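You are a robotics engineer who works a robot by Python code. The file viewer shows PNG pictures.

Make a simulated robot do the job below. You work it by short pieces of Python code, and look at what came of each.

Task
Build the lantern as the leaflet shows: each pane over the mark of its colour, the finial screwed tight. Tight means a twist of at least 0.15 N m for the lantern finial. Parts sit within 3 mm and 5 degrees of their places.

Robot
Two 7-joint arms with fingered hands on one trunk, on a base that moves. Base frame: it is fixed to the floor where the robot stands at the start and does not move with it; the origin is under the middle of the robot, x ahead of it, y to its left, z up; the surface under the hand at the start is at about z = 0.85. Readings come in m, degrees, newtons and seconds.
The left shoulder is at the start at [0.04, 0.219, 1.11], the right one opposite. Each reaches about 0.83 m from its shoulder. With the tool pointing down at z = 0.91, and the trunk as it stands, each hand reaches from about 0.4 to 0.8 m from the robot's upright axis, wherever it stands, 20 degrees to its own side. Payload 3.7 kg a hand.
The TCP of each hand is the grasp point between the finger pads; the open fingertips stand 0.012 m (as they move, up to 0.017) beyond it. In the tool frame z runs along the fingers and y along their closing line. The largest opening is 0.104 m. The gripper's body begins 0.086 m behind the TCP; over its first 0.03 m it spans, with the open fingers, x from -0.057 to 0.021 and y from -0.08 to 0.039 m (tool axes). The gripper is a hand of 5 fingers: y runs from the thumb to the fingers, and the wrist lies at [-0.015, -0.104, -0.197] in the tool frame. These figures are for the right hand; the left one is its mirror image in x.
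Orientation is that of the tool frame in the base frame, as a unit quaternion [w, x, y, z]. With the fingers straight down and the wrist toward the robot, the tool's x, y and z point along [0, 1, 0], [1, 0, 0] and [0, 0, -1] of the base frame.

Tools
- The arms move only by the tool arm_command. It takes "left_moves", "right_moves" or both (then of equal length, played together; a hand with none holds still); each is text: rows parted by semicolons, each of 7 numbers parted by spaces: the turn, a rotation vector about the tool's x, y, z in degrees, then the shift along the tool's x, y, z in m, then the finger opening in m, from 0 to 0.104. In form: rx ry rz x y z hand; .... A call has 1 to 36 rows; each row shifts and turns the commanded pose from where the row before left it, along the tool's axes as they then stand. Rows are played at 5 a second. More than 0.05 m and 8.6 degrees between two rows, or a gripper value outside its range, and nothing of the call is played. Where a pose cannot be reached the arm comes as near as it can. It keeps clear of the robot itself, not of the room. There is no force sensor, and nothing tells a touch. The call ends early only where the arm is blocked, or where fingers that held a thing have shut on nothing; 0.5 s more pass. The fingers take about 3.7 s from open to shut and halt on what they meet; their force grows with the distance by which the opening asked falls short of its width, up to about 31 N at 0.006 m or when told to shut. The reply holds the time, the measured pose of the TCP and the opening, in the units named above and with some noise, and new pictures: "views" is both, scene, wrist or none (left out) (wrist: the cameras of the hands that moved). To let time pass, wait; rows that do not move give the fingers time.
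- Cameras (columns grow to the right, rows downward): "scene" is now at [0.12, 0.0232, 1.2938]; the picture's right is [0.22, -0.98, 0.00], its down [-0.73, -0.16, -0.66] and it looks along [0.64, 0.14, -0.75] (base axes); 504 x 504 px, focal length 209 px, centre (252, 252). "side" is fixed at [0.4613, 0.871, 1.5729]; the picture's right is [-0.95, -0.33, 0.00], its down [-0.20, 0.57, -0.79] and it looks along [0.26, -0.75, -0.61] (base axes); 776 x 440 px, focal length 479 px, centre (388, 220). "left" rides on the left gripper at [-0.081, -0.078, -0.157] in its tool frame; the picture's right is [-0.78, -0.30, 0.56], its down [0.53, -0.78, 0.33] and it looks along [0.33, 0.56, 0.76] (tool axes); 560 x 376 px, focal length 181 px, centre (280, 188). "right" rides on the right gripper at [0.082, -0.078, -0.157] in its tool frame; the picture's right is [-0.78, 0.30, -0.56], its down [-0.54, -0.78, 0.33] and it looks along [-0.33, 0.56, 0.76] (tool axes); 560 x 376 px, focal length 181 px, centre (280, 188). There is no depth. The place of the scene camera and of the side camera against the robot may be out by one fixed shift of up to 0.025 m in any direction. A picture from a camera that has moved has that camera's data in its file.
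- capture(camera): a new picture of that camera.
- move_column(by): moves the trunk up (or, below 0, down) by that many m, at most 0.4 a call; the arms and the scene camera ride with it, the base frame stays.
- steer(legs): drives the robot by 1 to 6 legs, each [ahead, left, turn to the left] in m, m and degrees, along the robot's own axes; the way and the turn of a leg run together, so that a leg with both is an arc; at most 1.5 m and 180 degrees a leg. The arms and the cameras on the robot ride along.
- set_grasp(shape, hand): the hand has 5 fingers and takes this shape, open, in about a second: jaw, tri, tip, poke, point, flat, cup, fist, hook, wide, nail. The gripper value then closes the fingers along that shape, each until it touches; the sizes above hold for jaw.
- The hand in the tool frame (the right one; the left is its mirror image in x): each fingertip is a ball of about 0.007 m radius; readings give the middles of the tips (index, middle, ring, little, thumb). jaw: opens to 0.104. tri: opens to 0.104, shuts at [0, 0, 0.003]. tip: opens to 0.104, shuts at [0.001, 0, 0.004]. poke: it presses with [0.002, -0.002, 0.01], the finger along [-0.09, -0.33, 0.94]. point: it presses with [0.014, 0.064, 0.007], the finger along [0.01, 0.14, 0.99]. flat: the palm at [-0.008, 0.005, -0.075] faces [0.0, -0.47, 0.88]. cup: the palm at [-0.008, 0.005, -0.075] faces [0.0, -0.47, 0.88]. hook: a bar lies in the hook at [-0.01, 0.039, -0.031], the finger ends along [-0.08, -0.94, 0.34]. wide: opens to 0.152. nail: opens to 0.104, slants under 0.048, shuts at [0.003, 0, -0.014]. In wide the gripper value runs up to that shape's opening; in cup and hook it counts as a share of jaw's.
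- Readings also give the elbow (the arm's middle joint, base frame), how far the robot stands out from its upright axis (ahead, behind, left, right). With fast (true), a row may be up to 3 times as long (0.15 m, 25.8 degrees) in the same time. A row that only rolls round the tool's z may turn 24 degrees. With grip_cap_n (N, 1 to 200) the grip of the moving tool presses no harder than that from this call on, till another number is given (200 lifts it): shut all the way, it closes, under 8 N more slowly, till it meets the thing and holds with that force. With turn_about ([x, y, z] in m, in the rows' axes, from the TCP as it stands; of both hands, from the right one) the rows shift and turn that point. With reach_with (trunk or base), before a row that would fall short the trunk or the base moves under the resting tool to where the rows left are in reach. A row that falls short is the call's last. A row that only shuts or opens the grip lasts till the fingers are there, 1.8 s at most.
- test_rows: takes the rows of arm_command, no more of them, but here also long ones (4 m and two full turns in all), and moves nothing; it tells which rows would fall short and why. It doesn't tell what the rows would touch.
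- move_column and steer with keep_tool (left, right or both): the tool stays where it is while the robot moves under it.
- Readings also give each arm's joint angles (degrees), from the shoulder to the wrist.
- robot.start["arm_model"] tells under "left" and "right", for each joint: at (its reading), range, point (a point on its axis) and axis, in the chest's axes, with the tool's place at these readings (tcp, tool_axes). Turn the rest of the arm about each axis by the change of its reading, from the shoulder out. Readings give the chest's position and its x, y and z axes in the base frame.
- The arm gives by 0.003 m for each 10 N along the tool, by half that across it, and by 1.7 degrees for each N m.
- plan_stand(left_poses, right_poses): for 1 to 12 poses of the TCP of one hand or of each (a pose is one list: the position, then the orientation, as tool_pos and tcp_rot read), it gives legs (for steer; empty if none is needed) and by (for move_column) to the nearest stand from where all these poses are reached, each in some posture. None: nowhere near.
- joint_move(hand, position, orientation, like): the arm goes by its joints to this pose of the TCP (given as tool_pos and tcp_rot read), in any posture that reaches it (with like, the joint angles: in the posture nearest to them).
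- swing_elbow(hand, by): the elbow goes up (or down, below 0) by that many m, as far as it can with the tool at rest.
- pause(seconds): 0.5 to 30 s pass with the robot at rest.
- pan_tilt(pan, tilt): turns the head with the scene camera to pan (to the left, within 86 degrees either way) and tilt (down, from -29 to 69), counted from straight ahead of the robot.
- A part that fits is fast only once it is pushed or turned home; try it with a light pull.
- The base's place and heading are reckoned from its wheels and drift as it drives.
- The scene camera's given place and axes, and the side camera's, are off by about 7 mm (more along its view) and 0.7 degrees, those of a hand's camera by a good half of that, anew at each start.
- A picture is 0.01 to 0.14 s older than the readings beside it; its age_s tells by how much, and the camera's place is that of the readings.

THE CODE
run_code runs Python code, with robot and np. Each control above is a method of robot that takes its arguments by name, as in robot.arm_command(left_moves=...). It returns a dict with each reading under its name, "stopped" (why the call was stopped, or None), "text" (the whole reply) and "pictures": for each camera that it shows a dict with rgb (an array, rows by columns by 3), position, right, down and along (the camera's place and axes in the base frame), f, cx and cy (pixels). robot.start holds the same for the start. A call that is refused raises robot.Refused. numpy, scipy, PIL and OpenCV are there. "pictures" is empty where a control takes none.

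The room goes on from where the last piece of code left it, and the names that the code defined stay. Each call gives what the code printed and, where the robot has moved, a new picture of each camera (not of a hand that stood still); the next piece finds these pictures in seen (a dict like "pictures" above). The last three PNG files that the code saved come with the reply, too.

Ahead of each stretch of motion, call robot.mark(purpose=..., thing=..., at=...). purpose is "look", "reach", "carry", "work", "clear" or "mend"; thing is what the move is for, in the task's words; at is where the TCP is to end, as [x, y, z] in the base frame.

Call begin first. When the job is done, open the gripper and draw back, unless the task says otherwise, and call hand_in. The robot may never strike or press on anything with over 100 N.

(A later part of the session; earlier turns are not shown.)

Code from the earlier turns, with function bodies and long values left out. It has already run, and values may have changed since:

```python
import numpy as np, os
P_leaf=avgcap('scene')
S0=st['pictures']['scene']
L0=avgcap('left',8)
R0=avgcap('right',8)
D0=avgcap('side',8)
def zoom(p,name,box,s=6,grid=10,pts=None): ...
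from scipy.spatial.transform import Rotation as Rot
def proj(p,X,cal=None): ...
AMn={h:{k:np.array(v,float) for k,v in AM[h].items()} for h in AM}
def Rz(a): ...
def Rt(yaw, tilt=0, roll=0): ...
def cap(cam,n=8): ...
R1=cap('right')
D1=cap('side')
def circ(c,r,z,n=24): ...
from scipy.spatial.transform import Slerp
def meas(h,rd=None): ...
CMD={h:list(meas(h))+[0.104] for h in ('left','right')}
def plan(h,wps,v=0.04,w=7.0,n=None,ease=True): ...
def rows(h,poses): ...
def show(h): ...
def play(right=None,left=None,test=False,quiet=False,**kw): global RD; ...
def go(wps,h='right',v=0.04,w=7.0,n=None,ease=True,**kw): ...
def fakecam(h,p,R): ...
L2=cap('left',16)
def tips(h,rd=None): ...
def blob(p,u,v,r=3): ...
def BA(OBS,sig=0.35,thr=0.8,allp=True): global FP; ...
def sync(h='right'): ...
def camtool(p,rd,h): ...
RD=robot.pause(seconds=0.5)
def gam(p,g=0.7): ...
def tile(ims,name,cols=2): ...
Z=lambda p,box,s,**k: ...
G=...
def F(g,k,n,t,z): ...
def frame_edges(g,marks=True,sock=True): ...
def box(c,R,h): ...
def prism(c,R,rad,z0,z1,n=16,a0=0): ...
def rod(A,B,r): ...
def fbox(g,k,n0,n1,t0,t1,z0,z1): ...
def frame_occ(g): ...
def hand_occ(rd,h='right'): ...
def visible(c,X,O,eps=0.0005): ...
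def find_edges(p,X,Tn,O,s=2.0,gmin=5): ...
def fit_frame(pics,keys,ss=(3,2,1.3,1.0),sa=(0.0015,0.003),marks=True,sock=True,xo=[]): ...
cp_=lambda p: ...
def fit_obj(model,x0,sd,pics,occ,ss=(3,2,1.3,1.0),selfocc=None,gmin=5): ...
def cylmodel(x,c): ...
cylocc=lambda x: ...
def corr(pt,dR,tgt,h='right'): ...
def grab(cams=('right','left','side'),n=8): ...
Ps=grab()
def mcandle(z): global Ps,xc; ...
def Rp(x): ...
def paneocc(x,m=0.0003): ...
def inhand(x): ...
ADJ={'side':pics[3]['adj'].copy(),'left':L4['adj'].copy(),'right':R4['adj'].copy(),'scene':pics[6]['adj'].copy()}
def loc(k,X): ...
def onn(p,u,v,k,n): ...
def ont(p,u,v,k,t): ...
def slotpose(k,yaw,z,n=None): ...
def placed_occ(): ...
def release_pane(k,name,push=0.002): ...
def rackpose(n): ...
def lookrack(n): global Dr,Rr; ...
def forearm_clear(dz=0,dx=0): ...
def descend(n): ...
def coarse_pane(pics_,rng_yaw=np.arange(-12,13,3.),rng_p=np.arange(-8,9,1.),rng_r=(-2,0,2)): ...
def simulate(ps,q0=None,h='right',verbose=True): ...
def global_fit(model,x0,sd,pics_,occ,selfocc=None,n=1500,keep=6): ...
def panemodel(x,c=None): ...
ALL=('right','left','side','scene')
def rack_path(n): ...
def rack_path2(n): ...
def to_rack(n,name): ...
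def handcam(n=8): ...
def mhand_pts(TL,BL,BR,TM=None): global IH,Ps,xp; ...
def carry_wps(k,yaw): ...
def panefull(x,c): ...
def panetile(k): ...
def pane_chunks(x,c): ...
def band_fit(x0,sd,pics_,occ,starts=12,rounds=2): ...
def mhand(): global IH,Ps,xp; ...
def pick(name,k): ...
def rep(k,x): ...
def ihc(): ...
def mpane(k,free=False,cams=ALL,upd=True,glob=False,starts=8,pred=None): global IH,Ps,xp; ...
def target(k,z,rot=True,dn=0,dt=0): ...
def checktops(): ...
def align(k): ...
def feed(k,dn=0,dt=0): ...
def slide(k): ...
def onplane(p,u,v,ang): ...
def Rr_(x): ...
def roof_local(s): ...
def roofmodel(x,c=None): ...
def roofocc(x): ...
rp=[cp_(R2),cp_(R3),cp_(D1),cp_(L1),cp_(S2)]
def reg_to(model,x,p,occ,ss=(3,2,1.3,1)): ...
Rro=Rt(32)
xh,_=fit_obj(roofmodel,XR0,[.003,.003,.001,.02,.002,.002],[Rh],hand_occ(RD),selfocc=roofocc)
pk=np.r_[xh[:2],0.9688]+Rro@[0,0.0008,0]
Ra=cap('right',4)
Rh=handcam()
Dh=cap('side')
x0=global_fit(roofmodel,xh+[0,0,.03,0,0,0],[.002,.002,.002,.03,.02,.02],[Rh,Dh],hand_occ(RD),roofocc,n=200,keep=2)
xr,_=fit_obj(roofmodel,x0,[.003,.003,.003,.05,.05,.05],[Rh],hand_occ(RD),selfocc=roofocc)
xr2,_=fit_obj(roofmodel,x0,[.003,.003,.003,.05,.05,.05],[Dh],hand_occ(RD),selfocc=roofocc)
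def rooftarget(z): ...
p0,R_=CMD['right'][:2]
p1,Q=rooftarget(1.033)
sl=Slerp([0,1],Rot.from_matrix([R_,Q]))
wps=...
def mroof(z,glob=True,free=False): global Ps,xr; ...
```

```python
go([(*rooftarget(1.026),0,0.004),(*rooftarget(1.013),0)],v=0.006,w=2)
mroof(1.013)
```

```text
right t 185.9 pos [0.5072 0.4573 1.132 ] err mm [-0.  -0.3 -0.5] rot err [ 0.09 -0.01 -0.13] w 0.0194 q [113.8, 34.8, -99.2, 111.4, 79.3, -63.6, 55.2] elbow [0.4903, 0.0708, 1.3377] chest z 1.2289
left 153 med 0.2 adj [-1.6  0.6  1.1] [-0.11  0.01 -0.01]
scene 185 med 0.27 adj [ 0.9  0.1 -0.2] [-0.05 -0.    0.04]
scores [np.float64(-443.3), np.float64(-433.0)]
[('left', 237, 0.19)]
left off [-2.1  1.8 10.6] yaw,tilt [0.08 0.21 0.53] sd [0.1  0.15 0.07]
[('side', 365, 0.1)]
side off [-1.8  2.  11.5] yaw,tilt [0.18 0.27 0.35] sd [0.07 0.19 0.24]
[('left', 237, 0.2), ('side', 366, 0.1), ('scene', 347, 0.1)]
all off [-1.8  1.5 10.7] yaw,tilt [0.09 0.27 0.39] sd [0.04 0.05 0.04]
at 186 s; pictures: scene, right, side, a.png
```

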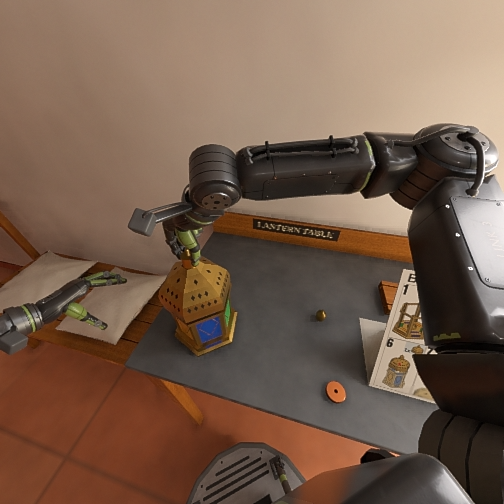

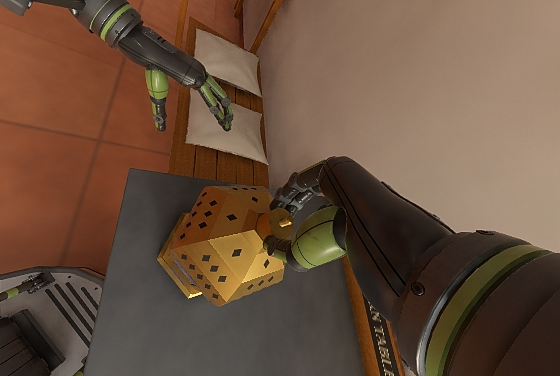

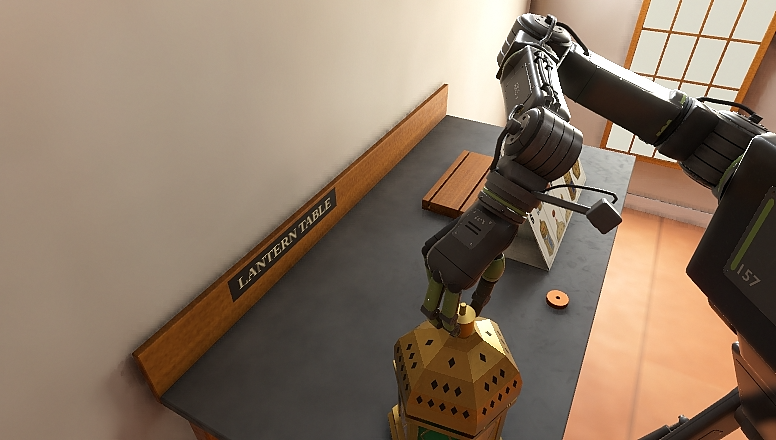

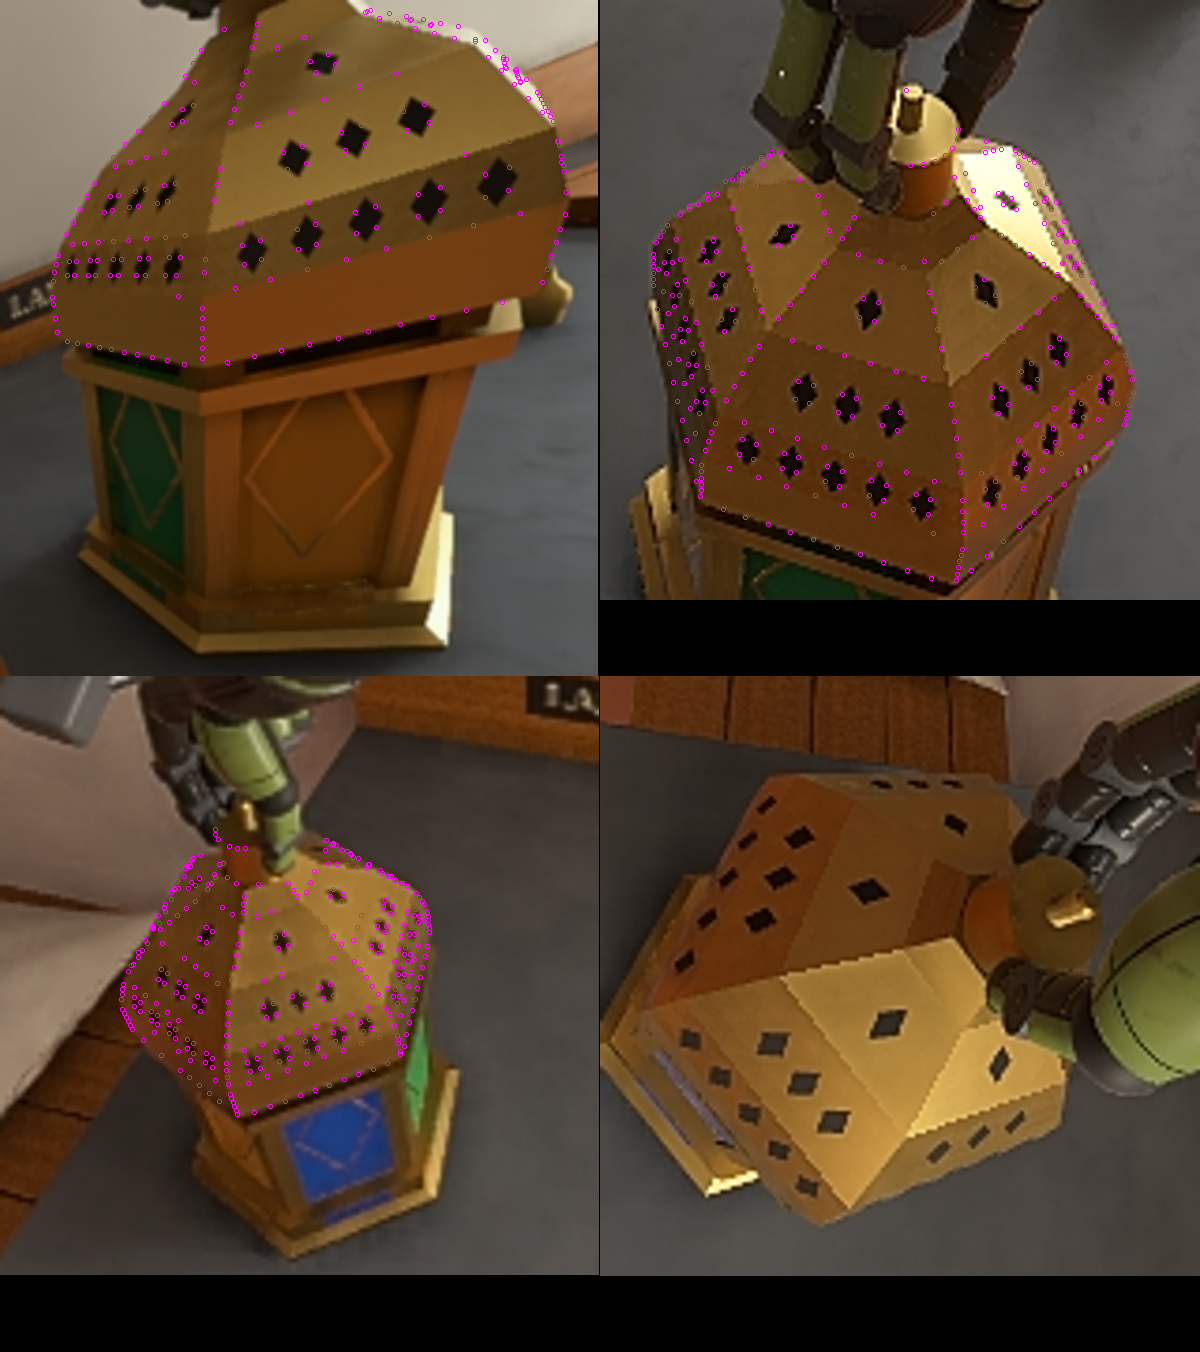

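```python
go([(*rooftarget(1.0115),0,0.001),(*rooftarget(1.006),0)],v=0.004,w=2)
mroof(1.006)
```

```text
right t 186.9 pos [0.5076 0.4564 1.1241] err mm [-0.6 -0.3 -1.8] rot err [ 0.29  0.17 -0.01] w 0.0194 q [113.1, 35.0, -99.7, 112.1, 77.7, -63.3, 56.0] elbow [0.489, 0.0678, 1.3346] chest z 1.2289
left 150 med 0.29 adj [-1.7  0.8  1.1] [-0.11  0.01 -0.01]
scene 176 med 0.29 adj [ 0.4 -0.2  0.5] [-0.05 -0.02 -0.  ]
scores [np.float64(-454.7), np.float64(-454.7)]
[('left', 253, 0.19)]
left off [-0.2  0.1  3.5] yaw,tilt [0.93 0.13 0.24] sd [0.1  0.15 0.06]
[('side', 360, 0.1)]
side off [-0.1  0.5  4.5] yaw,tilt [1.05 0.22 0.08] sd [0.07 0.2  0.25]
[('left', 251, 0.2), ('side', 358, 0.1), ('scene', 334, 0.2)]
all off [-0.1  0.1  3.7] yaw,tilt [0.97 0.17 0.13] sd [0.04 0.05 0.04]
at 187 s; pictures: scene, right, side, a.png
```

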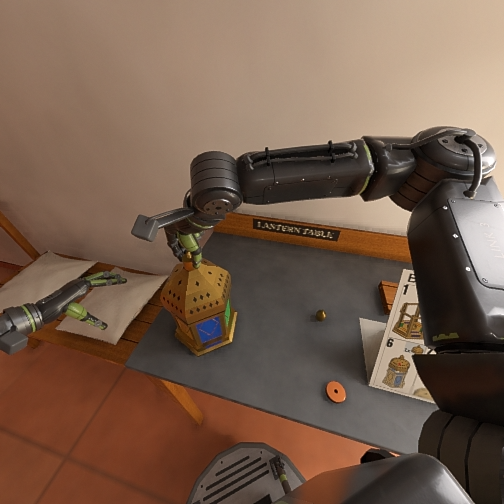

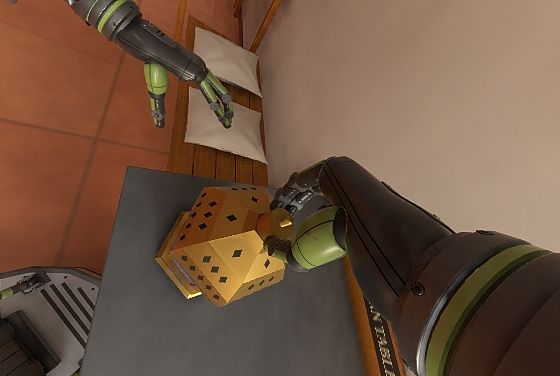

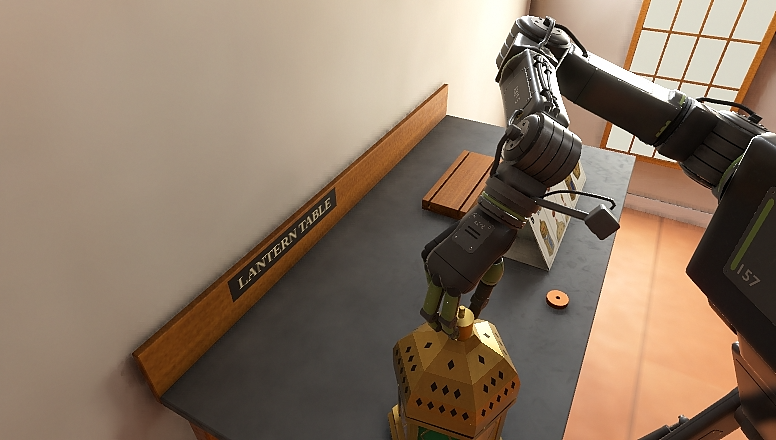

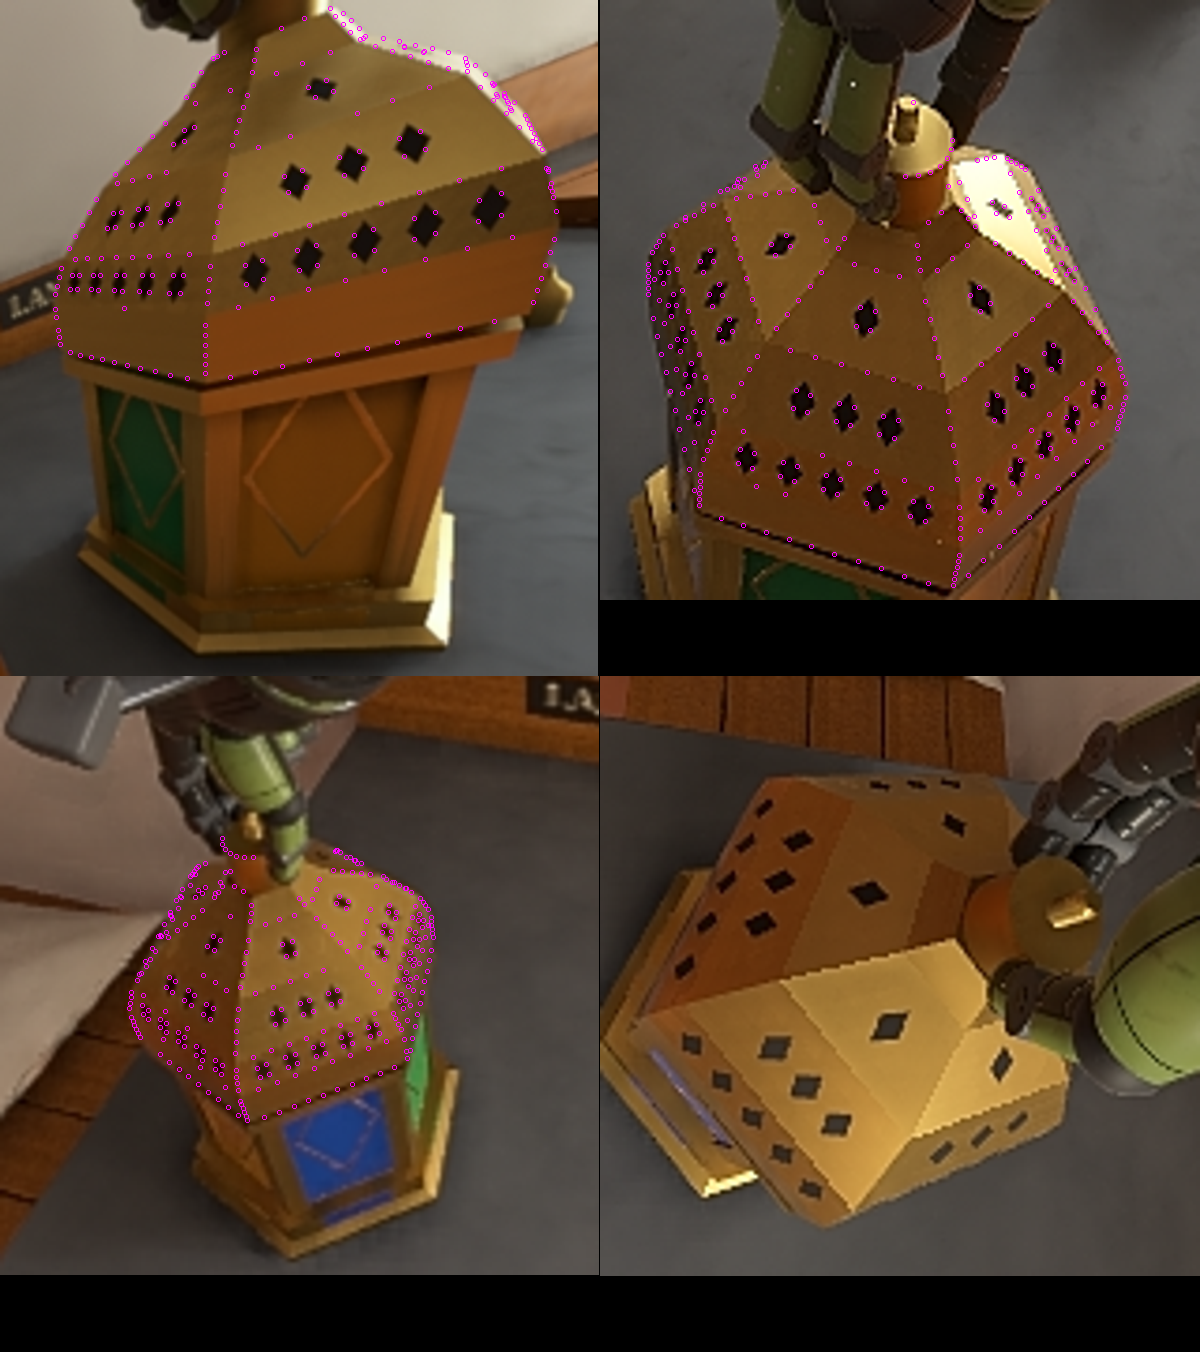

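```python
pt,Rr=rooftarget(G['zr']-0.0035)
robot.mark(purpose='work',thing='roof',at=[float(v) for v in pt])
go([(*rooftarget(1.004),0,0.001),(pt,Rr,0)],v=0.003,w=2)
mroof(1.002)
```

```text
right t 188.1 pos [0.5061 0.4574 1.1203] err mm [-1.9  0.4  1.6] rot err [ 0.22  0.26 -0.02] w 0.0195 q [112.8, 34.3, -100.0, 112.1, 76.7, -63.9, 57.8] elbow [0.4915, 0.0722, 1.3347] chest z 1.229
left 103 med 0.17 adj [-1.9  0.3  0.8] [-0.09 -0.02  0.03]
scene 157 med 0.27 adj [ 0.5 -0.3 -0.1] [-0.04 -0.01  0.  ]
scores [np.float64(-428.5), np.float64(-428.5)]
[('left', 256, 0.2)]
left off [-1.2  0.2  0. ] yaw,tilt [-0.26 -0.03  0.2 ] sd [0.11 0.17 0.06]
[('side', 344, 0.1)]
side off [-0.9  0.6  0.4] yaw,tilt [-0.07  0.02  0.01] sd [0.08 0.25 0.28]
[('left', 253, 0.2), ('side', 353, 0.1), ('scene', 324, 0.1)]
all off [-1.   0.1  0.1] yaw,tilt [-0.18 -0.12  0.12] sd [0.04 0.05 0.04]
at 188 s; pictures: scene, right, side, a.png
```

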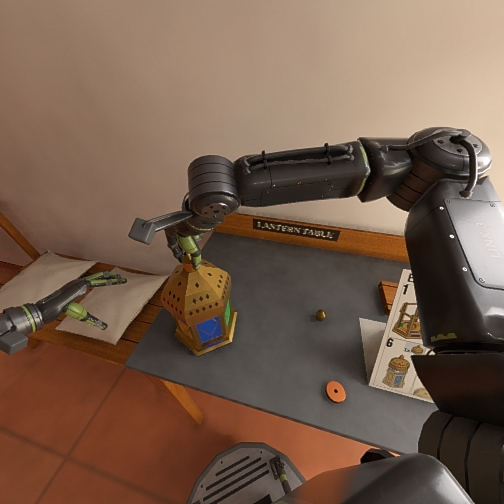

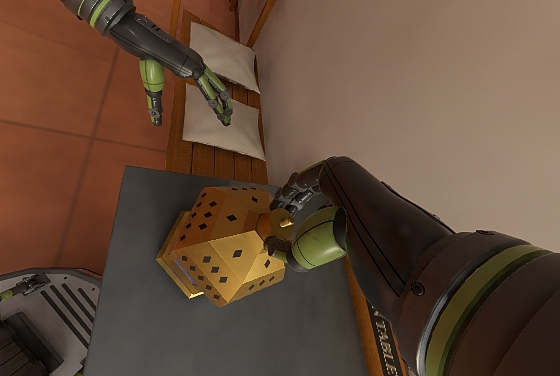

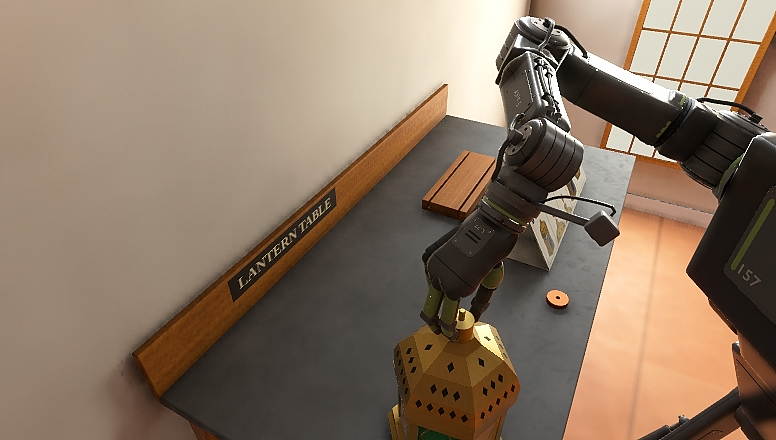

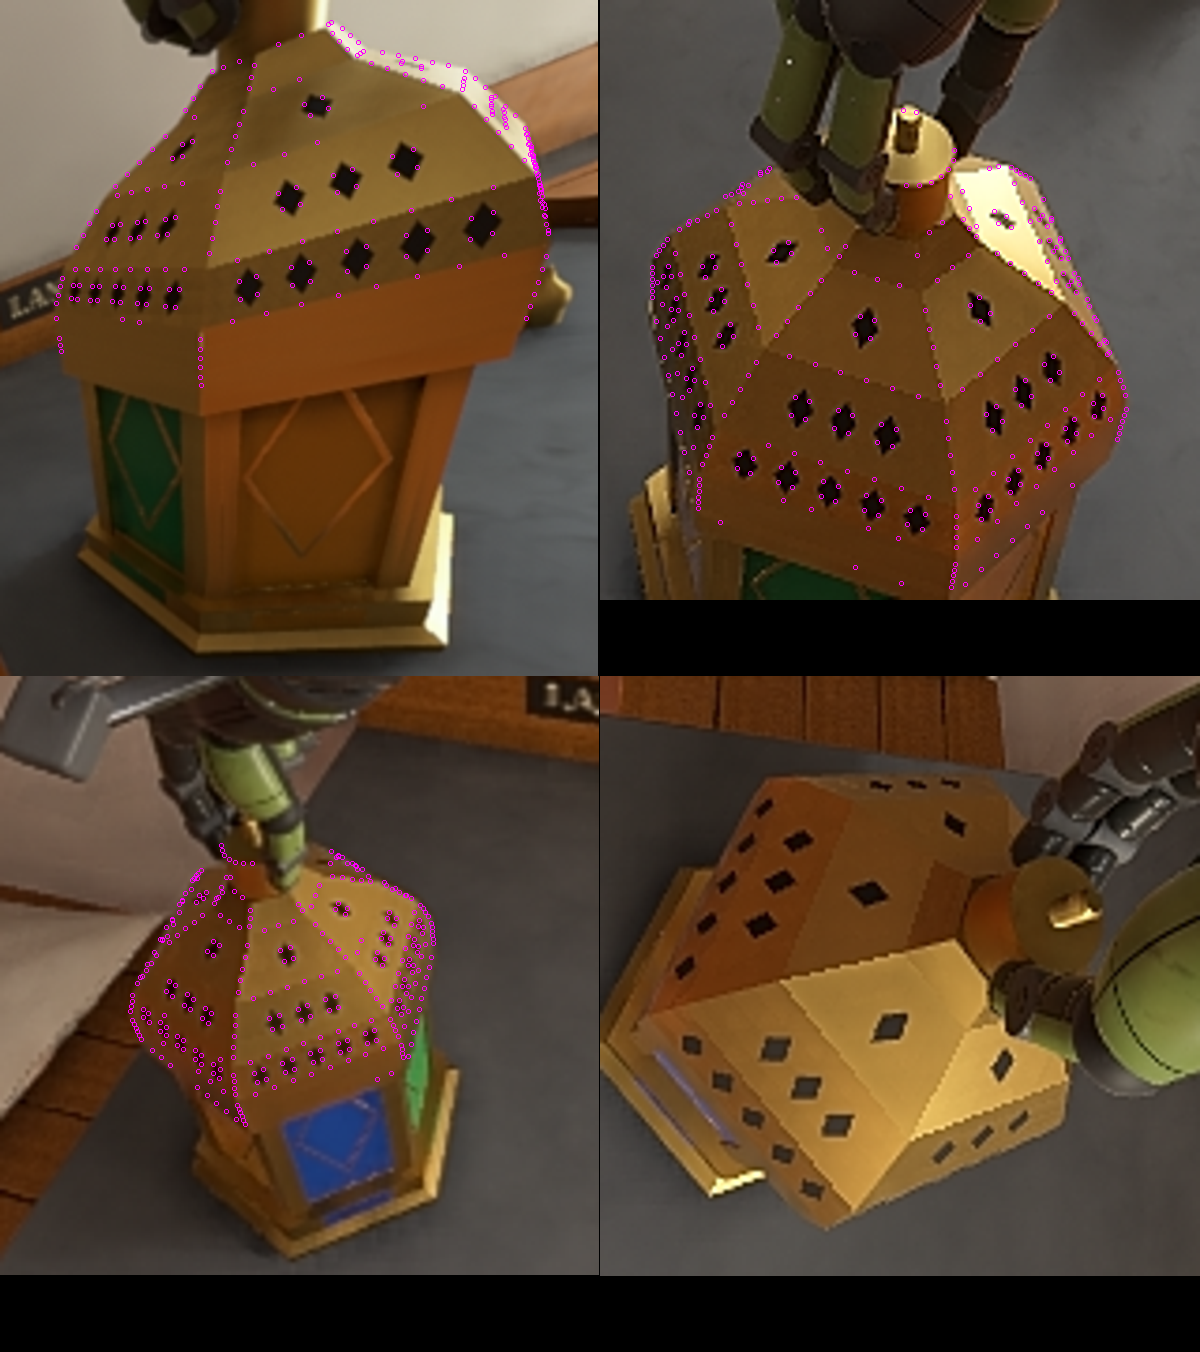

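```python
print(ALL,ADJ)
Ps=grab(ALL)
W=np.array([0.356,0.107,0.858]);Fi=np.array([0.558,0.111,0.872])
ims=[]
for p in (Ps[2],Ps[3],Ps[1]):
    for X in (W,Fi):
        u,v=proj(p,X).ravel()[:2];print(u,v)
        if 0<u<p['rgb'].shape[1]: ims.append(Z(p,(int(u)-25,int(v)-25,int(u)+25,int(v)+25),12,grid=0))
tile(ims,'a.png')
```

```text
('right', 'left', 'side', 'scene') {'side': array([-0.0007,  0.0019,  0.0004,  0.0019,  0.0009, -0.0005]), 'left': array([-0.0012, -0.0006,  0.0008, -0.0014,  0.0007,  0.003 ]), 'right': array([ 0.0004, -0.0007,  0.    ,  0.0017,  0.0012, -0.0005]), 'scene': array([ 0.0018,  0.0007, -0.0008,  0.0008, -0.0015,  0.0017])}
557.3951844784921 299.3344439786199
459.778833460996 273.71823825612944
335.12578116261875 391.32096405695825
320.9500932607279 313.53083988165145
811.6181995912079 132.72423651283074
536.0873114310148 114.19974872125374
at 188 s; pictures: a.png
```

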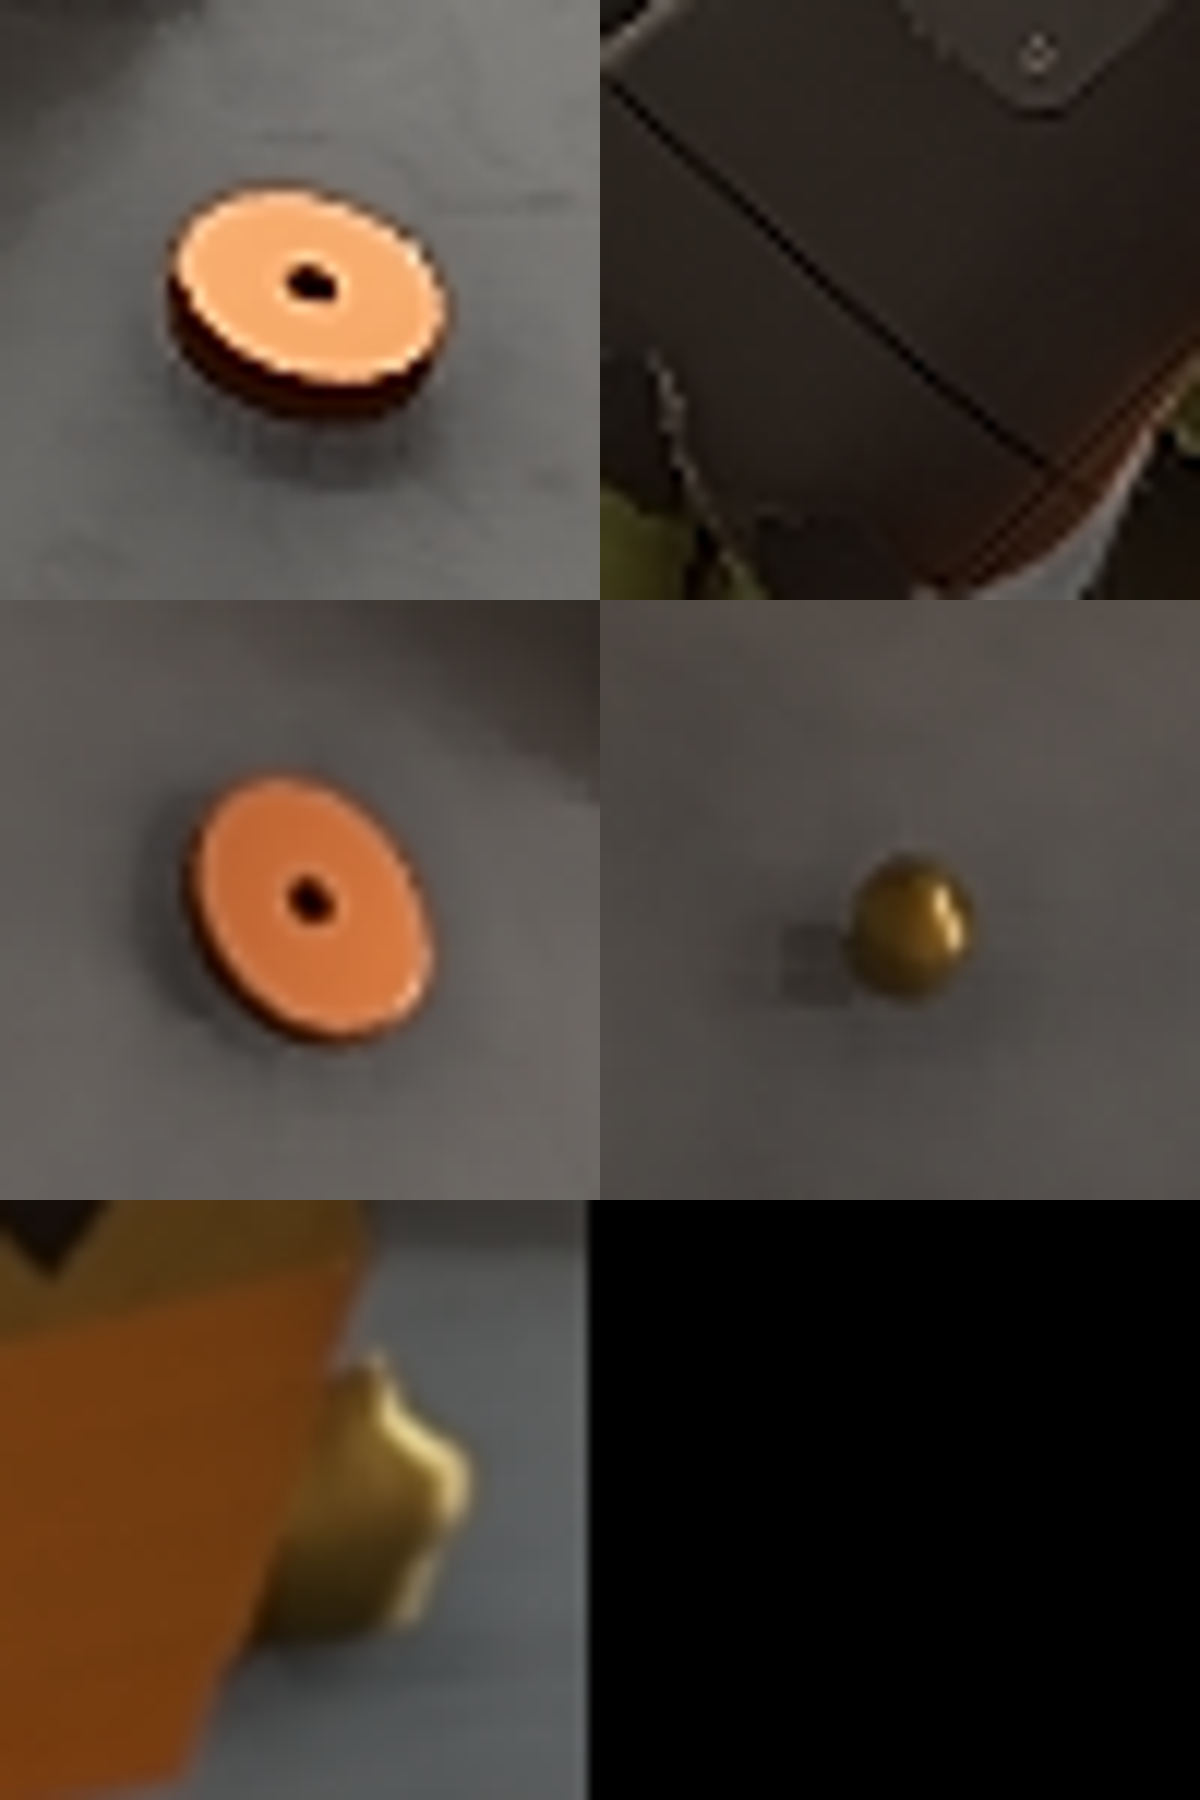

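```python
xw,sd=fit_obj(cylmodel,[0.356,0.107,0.852,0,0,0.022,0.009],[.003,.003,.003,1e-4,1e-4,.002,.002],Ps[2:],[],ss=(3,2,1.3,1),selfocc=cylocc);print(xw,sd)
tile([Z(Ps[2],(532,275,582,325),12,pts=Ps[2]['oe'],grid=0),Z(Ps[3],(310,366,360,416),12,pts=Ps[3]['oe'],grid=0)],'a.png')
cands={k:v for k,v in globals().items() if isinstance(v,dict) and 'rgb' in v}
Lc=np.array([[0.377,0.023,0.855],[0.526,-0.004,1.114],[0.454,-0.42,1.112]])
for k,v in cands.items(): print(k,v.get('cam'),v.get('stand'),v['rgb'].shape,proj(v,Lc).round(0).tolist())
```

```text
[('side', 96, 0.14), ('scene', 95, 0.12)]
[ 0.3554  0.1056  0.8499 -0.      0.      0.0213  0.0109] [0.0001 0.0001 0.0003 0.0001 0.0001 0.0001 0.0003]
p left 1 (376, 560, 3) [[802.0, 106.0], [702.0, -105.0], [1072.0, -258.0]]
P_leaf scene 0 (504, 504, 3) [[178.0, 345.0], [151.0, 209.0], [348.0, 190.0]]
S0 scene 0 (504, 504, 3) [[270.0, 301.0], [306.0, 170.0], [601.0, 227.0]]
L0 left 0 (376, 560, 3) [[544.0, 227.0], [561.0, 29.0], [-50436.0, 26370.0]]
R0 right 0 (376, 560, 3) [[173.0, 220.0], [258.0, 121.0], [397.0, 259.0]]
D0 side 0 (440, 776, 3) [[549.0, 271.0], [499.0, 150.0], [550.0, 79.0]]
S1 scene 1 (504, 504, 3) [[369.0, 385.0], [404.0, 269.0], [664.0, 314.0]]
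R1 right 1 (376, 560, 3) [[260.0, 358.0], [362.0, 341.0], [453.0, 519.0]]
L1 left 1 (376, 560, 3) [[1390.0, 253.0], [-6791.0, 1816.0], [-475.0, 299.0]]
D1 side 1 (440, 776, 3) [[549.0, 271.0], [499.0, 150.0], [550.0, 79.0]]
fc left 1 (376, 560, 3) [[907.0, 70.0], [924.0, -283.0], [1880.0, -731.0]]
S2 scene 1 (504, 504, 3) [[368.0, 386.0], [403.0, 269.0], [665.0, 314.0]]
R2 right 1 (376, 560, 3) [[69.0, 886.0], [844.0, 2358.0], [1343.0, 2335.0]]
L2 left 1 (376, 560, 3) [[808.0, 107.0], [707.0, -107.0], [1086.0, -263.0]]
D2 side 1 (440, 776, 3) [[549.0, 271.0], [499.0, 150.0], [550.0, 79.0]]
Rg right 1 (376, 560, 3) [[13.0, 1350.0], [-545.0, -1792.0], [43929.0, 75817.0]]
R3 right 1 (376, 560, 3) [[12.0, 1353.0], [-546.0, -1794.0], [40782.0, 70362.0]]
D3 side 1 (440, 776, 3) [[549.0, 271.0], [499.0, 150.0], [550.0, 79.0]]
Ra right 1 (376, 560, 3) [[-1369.0, 7878.0], [12.0, -738.0], [-105.0, -906.0]]
R4 right 1 (376, 560, 3) [[269.0, 658.0], [752.0, 983.0], [9405.0, 20406.0]]
L4 left 1 (376, 560, 3) [[805.0, 105.0], [705.0, -107.0], [1080.0, -263.0]]
D4 side 1 (440, 776, 3) [[548.0, 272.0], [499.0, 151.0], [550.0, 81.0]]
S4 scene 1 (504, 504, 3) [[367.0, 384.0], [402.0, 268.0], [663.0, 313.0]]
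R5 right 1 (376, 560, 3) [[-446.0, 642.0], [1886.0, -50.0], [494.0, 553.0]]
D5 side 1 (440, 776, 3) [[549.0, 271.0], [499.0, 150.0], [550.0, 79.0]]
L5 left 1 (376, 560, 3) [[810.0, 105.0], [710.0, -110.0], [1094.0, -269.0]]
S5 scene 1 (504, 504, 3) [[368.0, 385.0], [402.0, 268.0], [665.0, 312.0]]
q scene 1 (504, 504, 3) [[368.0, 386.0], [403.0, 269.0], [665.0, 314.0]]
R6 right 1 (376, 560, 3) [[-1007.0, 1006.0], [716.0, 150.0], [680.0, 733.0]]
D6 side 1 (440, 776, 3) [[549.0, 271.0], [499.0, 150.0], [550.0, 79.0]]
R7 right 1 (376, 560, 3) [[-164.0, 465.0], [-411.0, 380.0], [343.0, 440.0]]
D7 side 1 (440, 776, 3) [[549.0, 271.0], [499.0, 150.0], [550.0, 79.0]]
S7 scene 1 (504, 504, 3) [[367.0, 385.0], [401.0, 269.0], [662.0, 313.0]]
Dr side 1 (440, 776, 3) [[549.0, 271.0], [499.0, 150.0], [550.0, 79.0]]
Sx scene 1 (504, 504, 3) [[367.0, 385.0], [402.0, 269.0], [664.0, 313.0]]
Dx side 1 (440, 776, 3) [[549.0, 271.0], [499.0, 150.0], [550.0, 79.0]]
Rh right 1 (376, 560, 3) [[-438.0, 3156.0], [-30.0, -1090.0], [-148.0, -1125.0]]
Dh side 1 (440, 776, 3) [[549.0, 271.0], [499.0, 150.0], [550.0, 79.0]]
at 188 s; pictures: a.png
```

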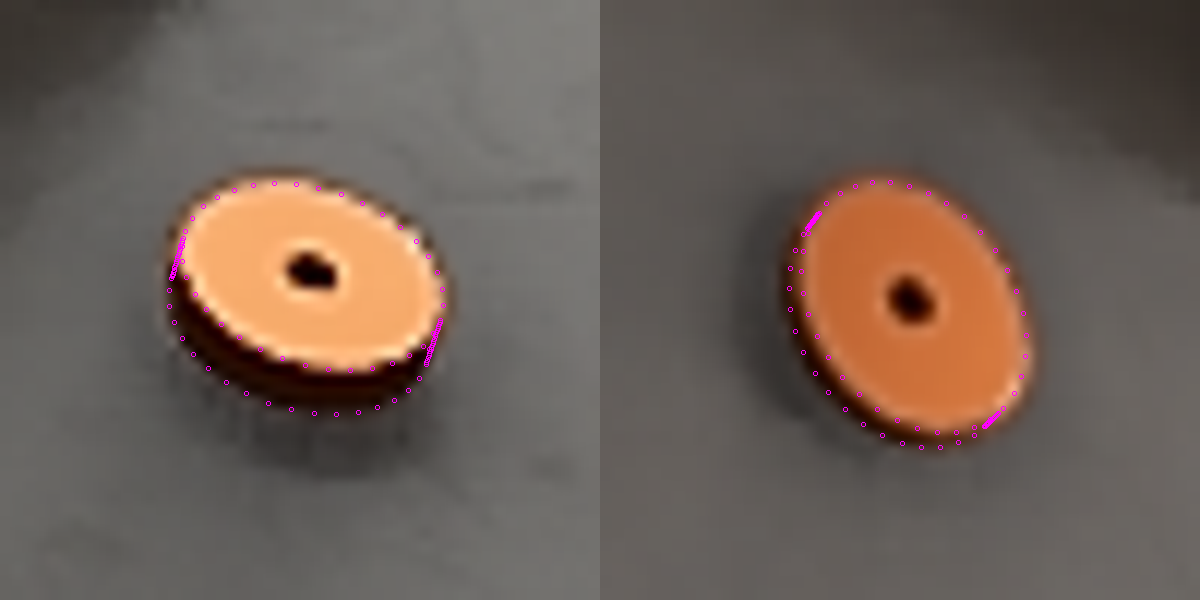

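```python
zoom(P_leaf,'a.png',(150,185,360,355),6,grid=0)
ims=[]
for p in (D1,D0,L0,R0,R1,S0,L2,P_leaf):
    u,v=proj(p,Fi).ravel()[:2];print(p['cam'],u,v)
    if 20<u<p['rgb'].shape[1]-20 and 20<v<p['rgb'].shape[0]-20: ims.append(Z(p,(int(u)-20,int(v)-20,int(u)+20,int(v)+20),10,grid=0))
tile(ims,'b.png',3)
```

```text
side 459.8606434542898 273.6309898633437
side 459.8043138260829 273.6519164660979
left 411.875235108571 172.69483912981457
right 183.4531950317654 142.22856256146693
right 283.27752765072165 284.07098665210043
scene 251.48436717678356 238.98501388572245
left 537.8612371255213 114.31170515691127
scene 133.91141193292373 291.61714543531497
at 188 s; pictures: a.png, b.png
```

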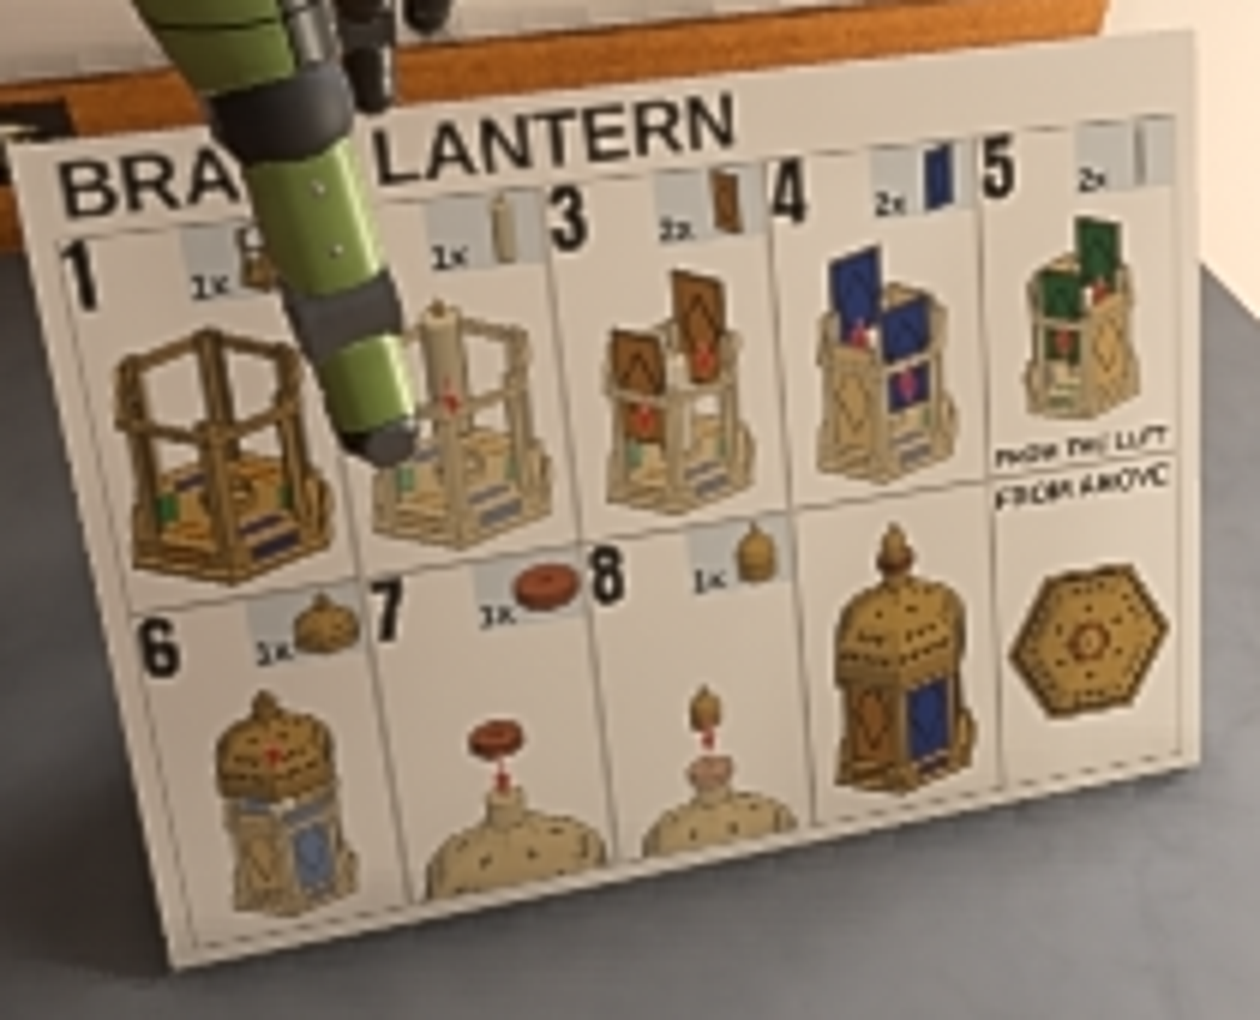

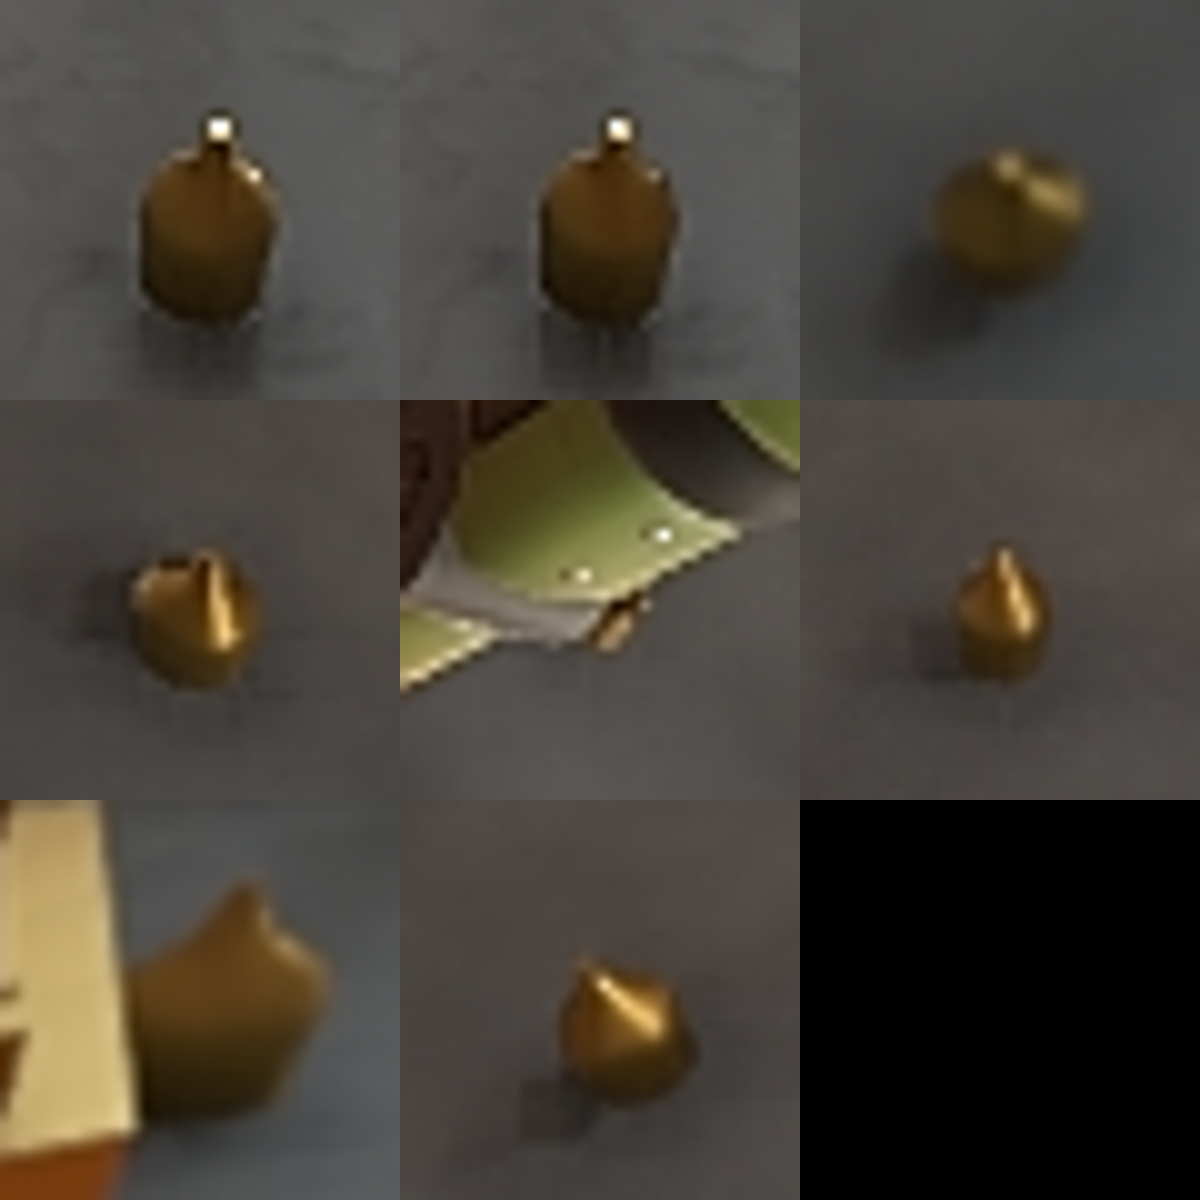

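```python
print(tips('right'));print(AMn['right']['range'])
t,Q=meas('right');print(((np.array(tips('right'))-t)@Q).round(4))
p0,R0_,_=CMD['right']
for yaw in (60,75,90,105):
    ps=plan('right',[(p0+[0,0,0.075],R0_,0.06,0.02),([0.39,0.19,1.10],Rt((yaw+53)/2),0.06,0.08),([0.3554,0.1056,0.93],Rt(yaw),0.06,0.02),([0.3554,0.1056,0.868],Rt(yaw),0.06)])
    print(yaw);play(ps,test=True);simulate(ps,verbose=False)
```

```text
[[0.51   0.4758 1.1167]
 [0.5236 0.4657 1.1162]
 [0.5217 0.4389 1.1863]
 [0.5303 0.4305 1.1913]
 [0.4922 0.4397 1.1174]]
[[ -66.  170.]
 [ -23.  147.]
 [-147.  147.]
 [   2.  144.]
 [-164.  164.]
 [-115.  115.]
 [-172.  172.]]
[[ 0.0082  0.0169  0.0036]
 [-0.0088  0.0172  0.0044]
 [-0.0247 -0.0047 -0.0656]
 [-0.0367 -0.006  -0.0705]
 [ 0.0003 -0.0225  0.0027]]
60
18 right hand would fall short: row 8, 9, 10, 11, 12, 13, 14, 15, 16, 17, 18 (row 8: joint 4 at its end (1 is at the shoulder); short by 0.006 m and 0.0 degrees; another posture of the arm reaches the last pose; with reach_with the robot looks for a place from which the rows are in reach)
right fingertips at the last pose, as now bent (base frame): [[0.355, 0.126, 0.862], [0.37, 0.117, 0.862], [0.374, 0.09, 0.931], [0.383, 0.083, 0.936], [0.343, 0.088, 0.863]]
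min elbow/forearm distance [0.1821 0.1433] end q [  62.  109. -123.  143.    6.  -18.   46.] elbow [ 0.256 -0.203  1.26 ]
75
18 right hand would fall short: row 9, 10, 11, 12, 13, 14, 15, 16, 17, 18 (row 9: joint 4 at its end (1 is at the shoulder); short by 0.035 m and 1.0 degrees; another posture of the arm reaches the last pose; with reach_with the robot looks for a place from which the rows are in reach)
right fingertips at the last pose, as now bent (base frame): [[0.349, 0.125, 0.862], [0.367, 0.121, 0.862], [0.377, 0.096, 0.931], [0.388, 0.091, 0.936], [0.348, 0.085, 0.863]]
min elbow/forearm distance [0.1832 0.1316] end q [  69.  109. -123.  140.   61.  -16.  -17.] elbow [ 0.249 -0.205  1.252]
90
18 right hand would fall short: row 9, 10, 11, 12, 13, 14, 15, 16, 17, 18 (row 9: joint 4 at its end (1 is at the shoulder); short by 0.021 m and 1.0 degrees; another posture of the arm reaches the last pose; with reach_with the robot looks for a place from which the rows are in reach)
right fingertips at the last pose, as now bent (base frame): [[0.345, 0.123, 0.862], [0.363, 0.123, 0.862], [0.379, 0.102, 0.931], [0.391, 0.1, 0.936], [0.354, 0.084, 0.863]]
min elbow/forearm distance [0.1839 0.1082] end q [  75.  108. -123.  136.   91.  -26.  -54.] elbow [ 0.255 -0.204  1.24 ]
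105
18 right hand would fall short: row 9, 10, 11, 12, 13, 14, 15, 16, 18 (row 9: joint 4 at its end (1 is at the shoulder); short by 0.006 m and 0.0 degrees; another posture of the arm reaches the last pose; with reach_with the robot looks for a place from which the rows are in reach)
right fingertips at the last pose, as now bent (base frame): [[0.341, 0.121, 0.862], [0.358, 0.125, 0.862], [0.379, 0.109, 0.931], [0.391, 0.11, 0.936], [0.359, 0.085, 0.863]]
min elbow/forearm distance [0.1845 0.0871] end q [  80.  105. -124.  133.  101.  -37.  -72.] elbow [ 0.272 -0.2    1.229]
at 188 s; pictures: scene, side
```

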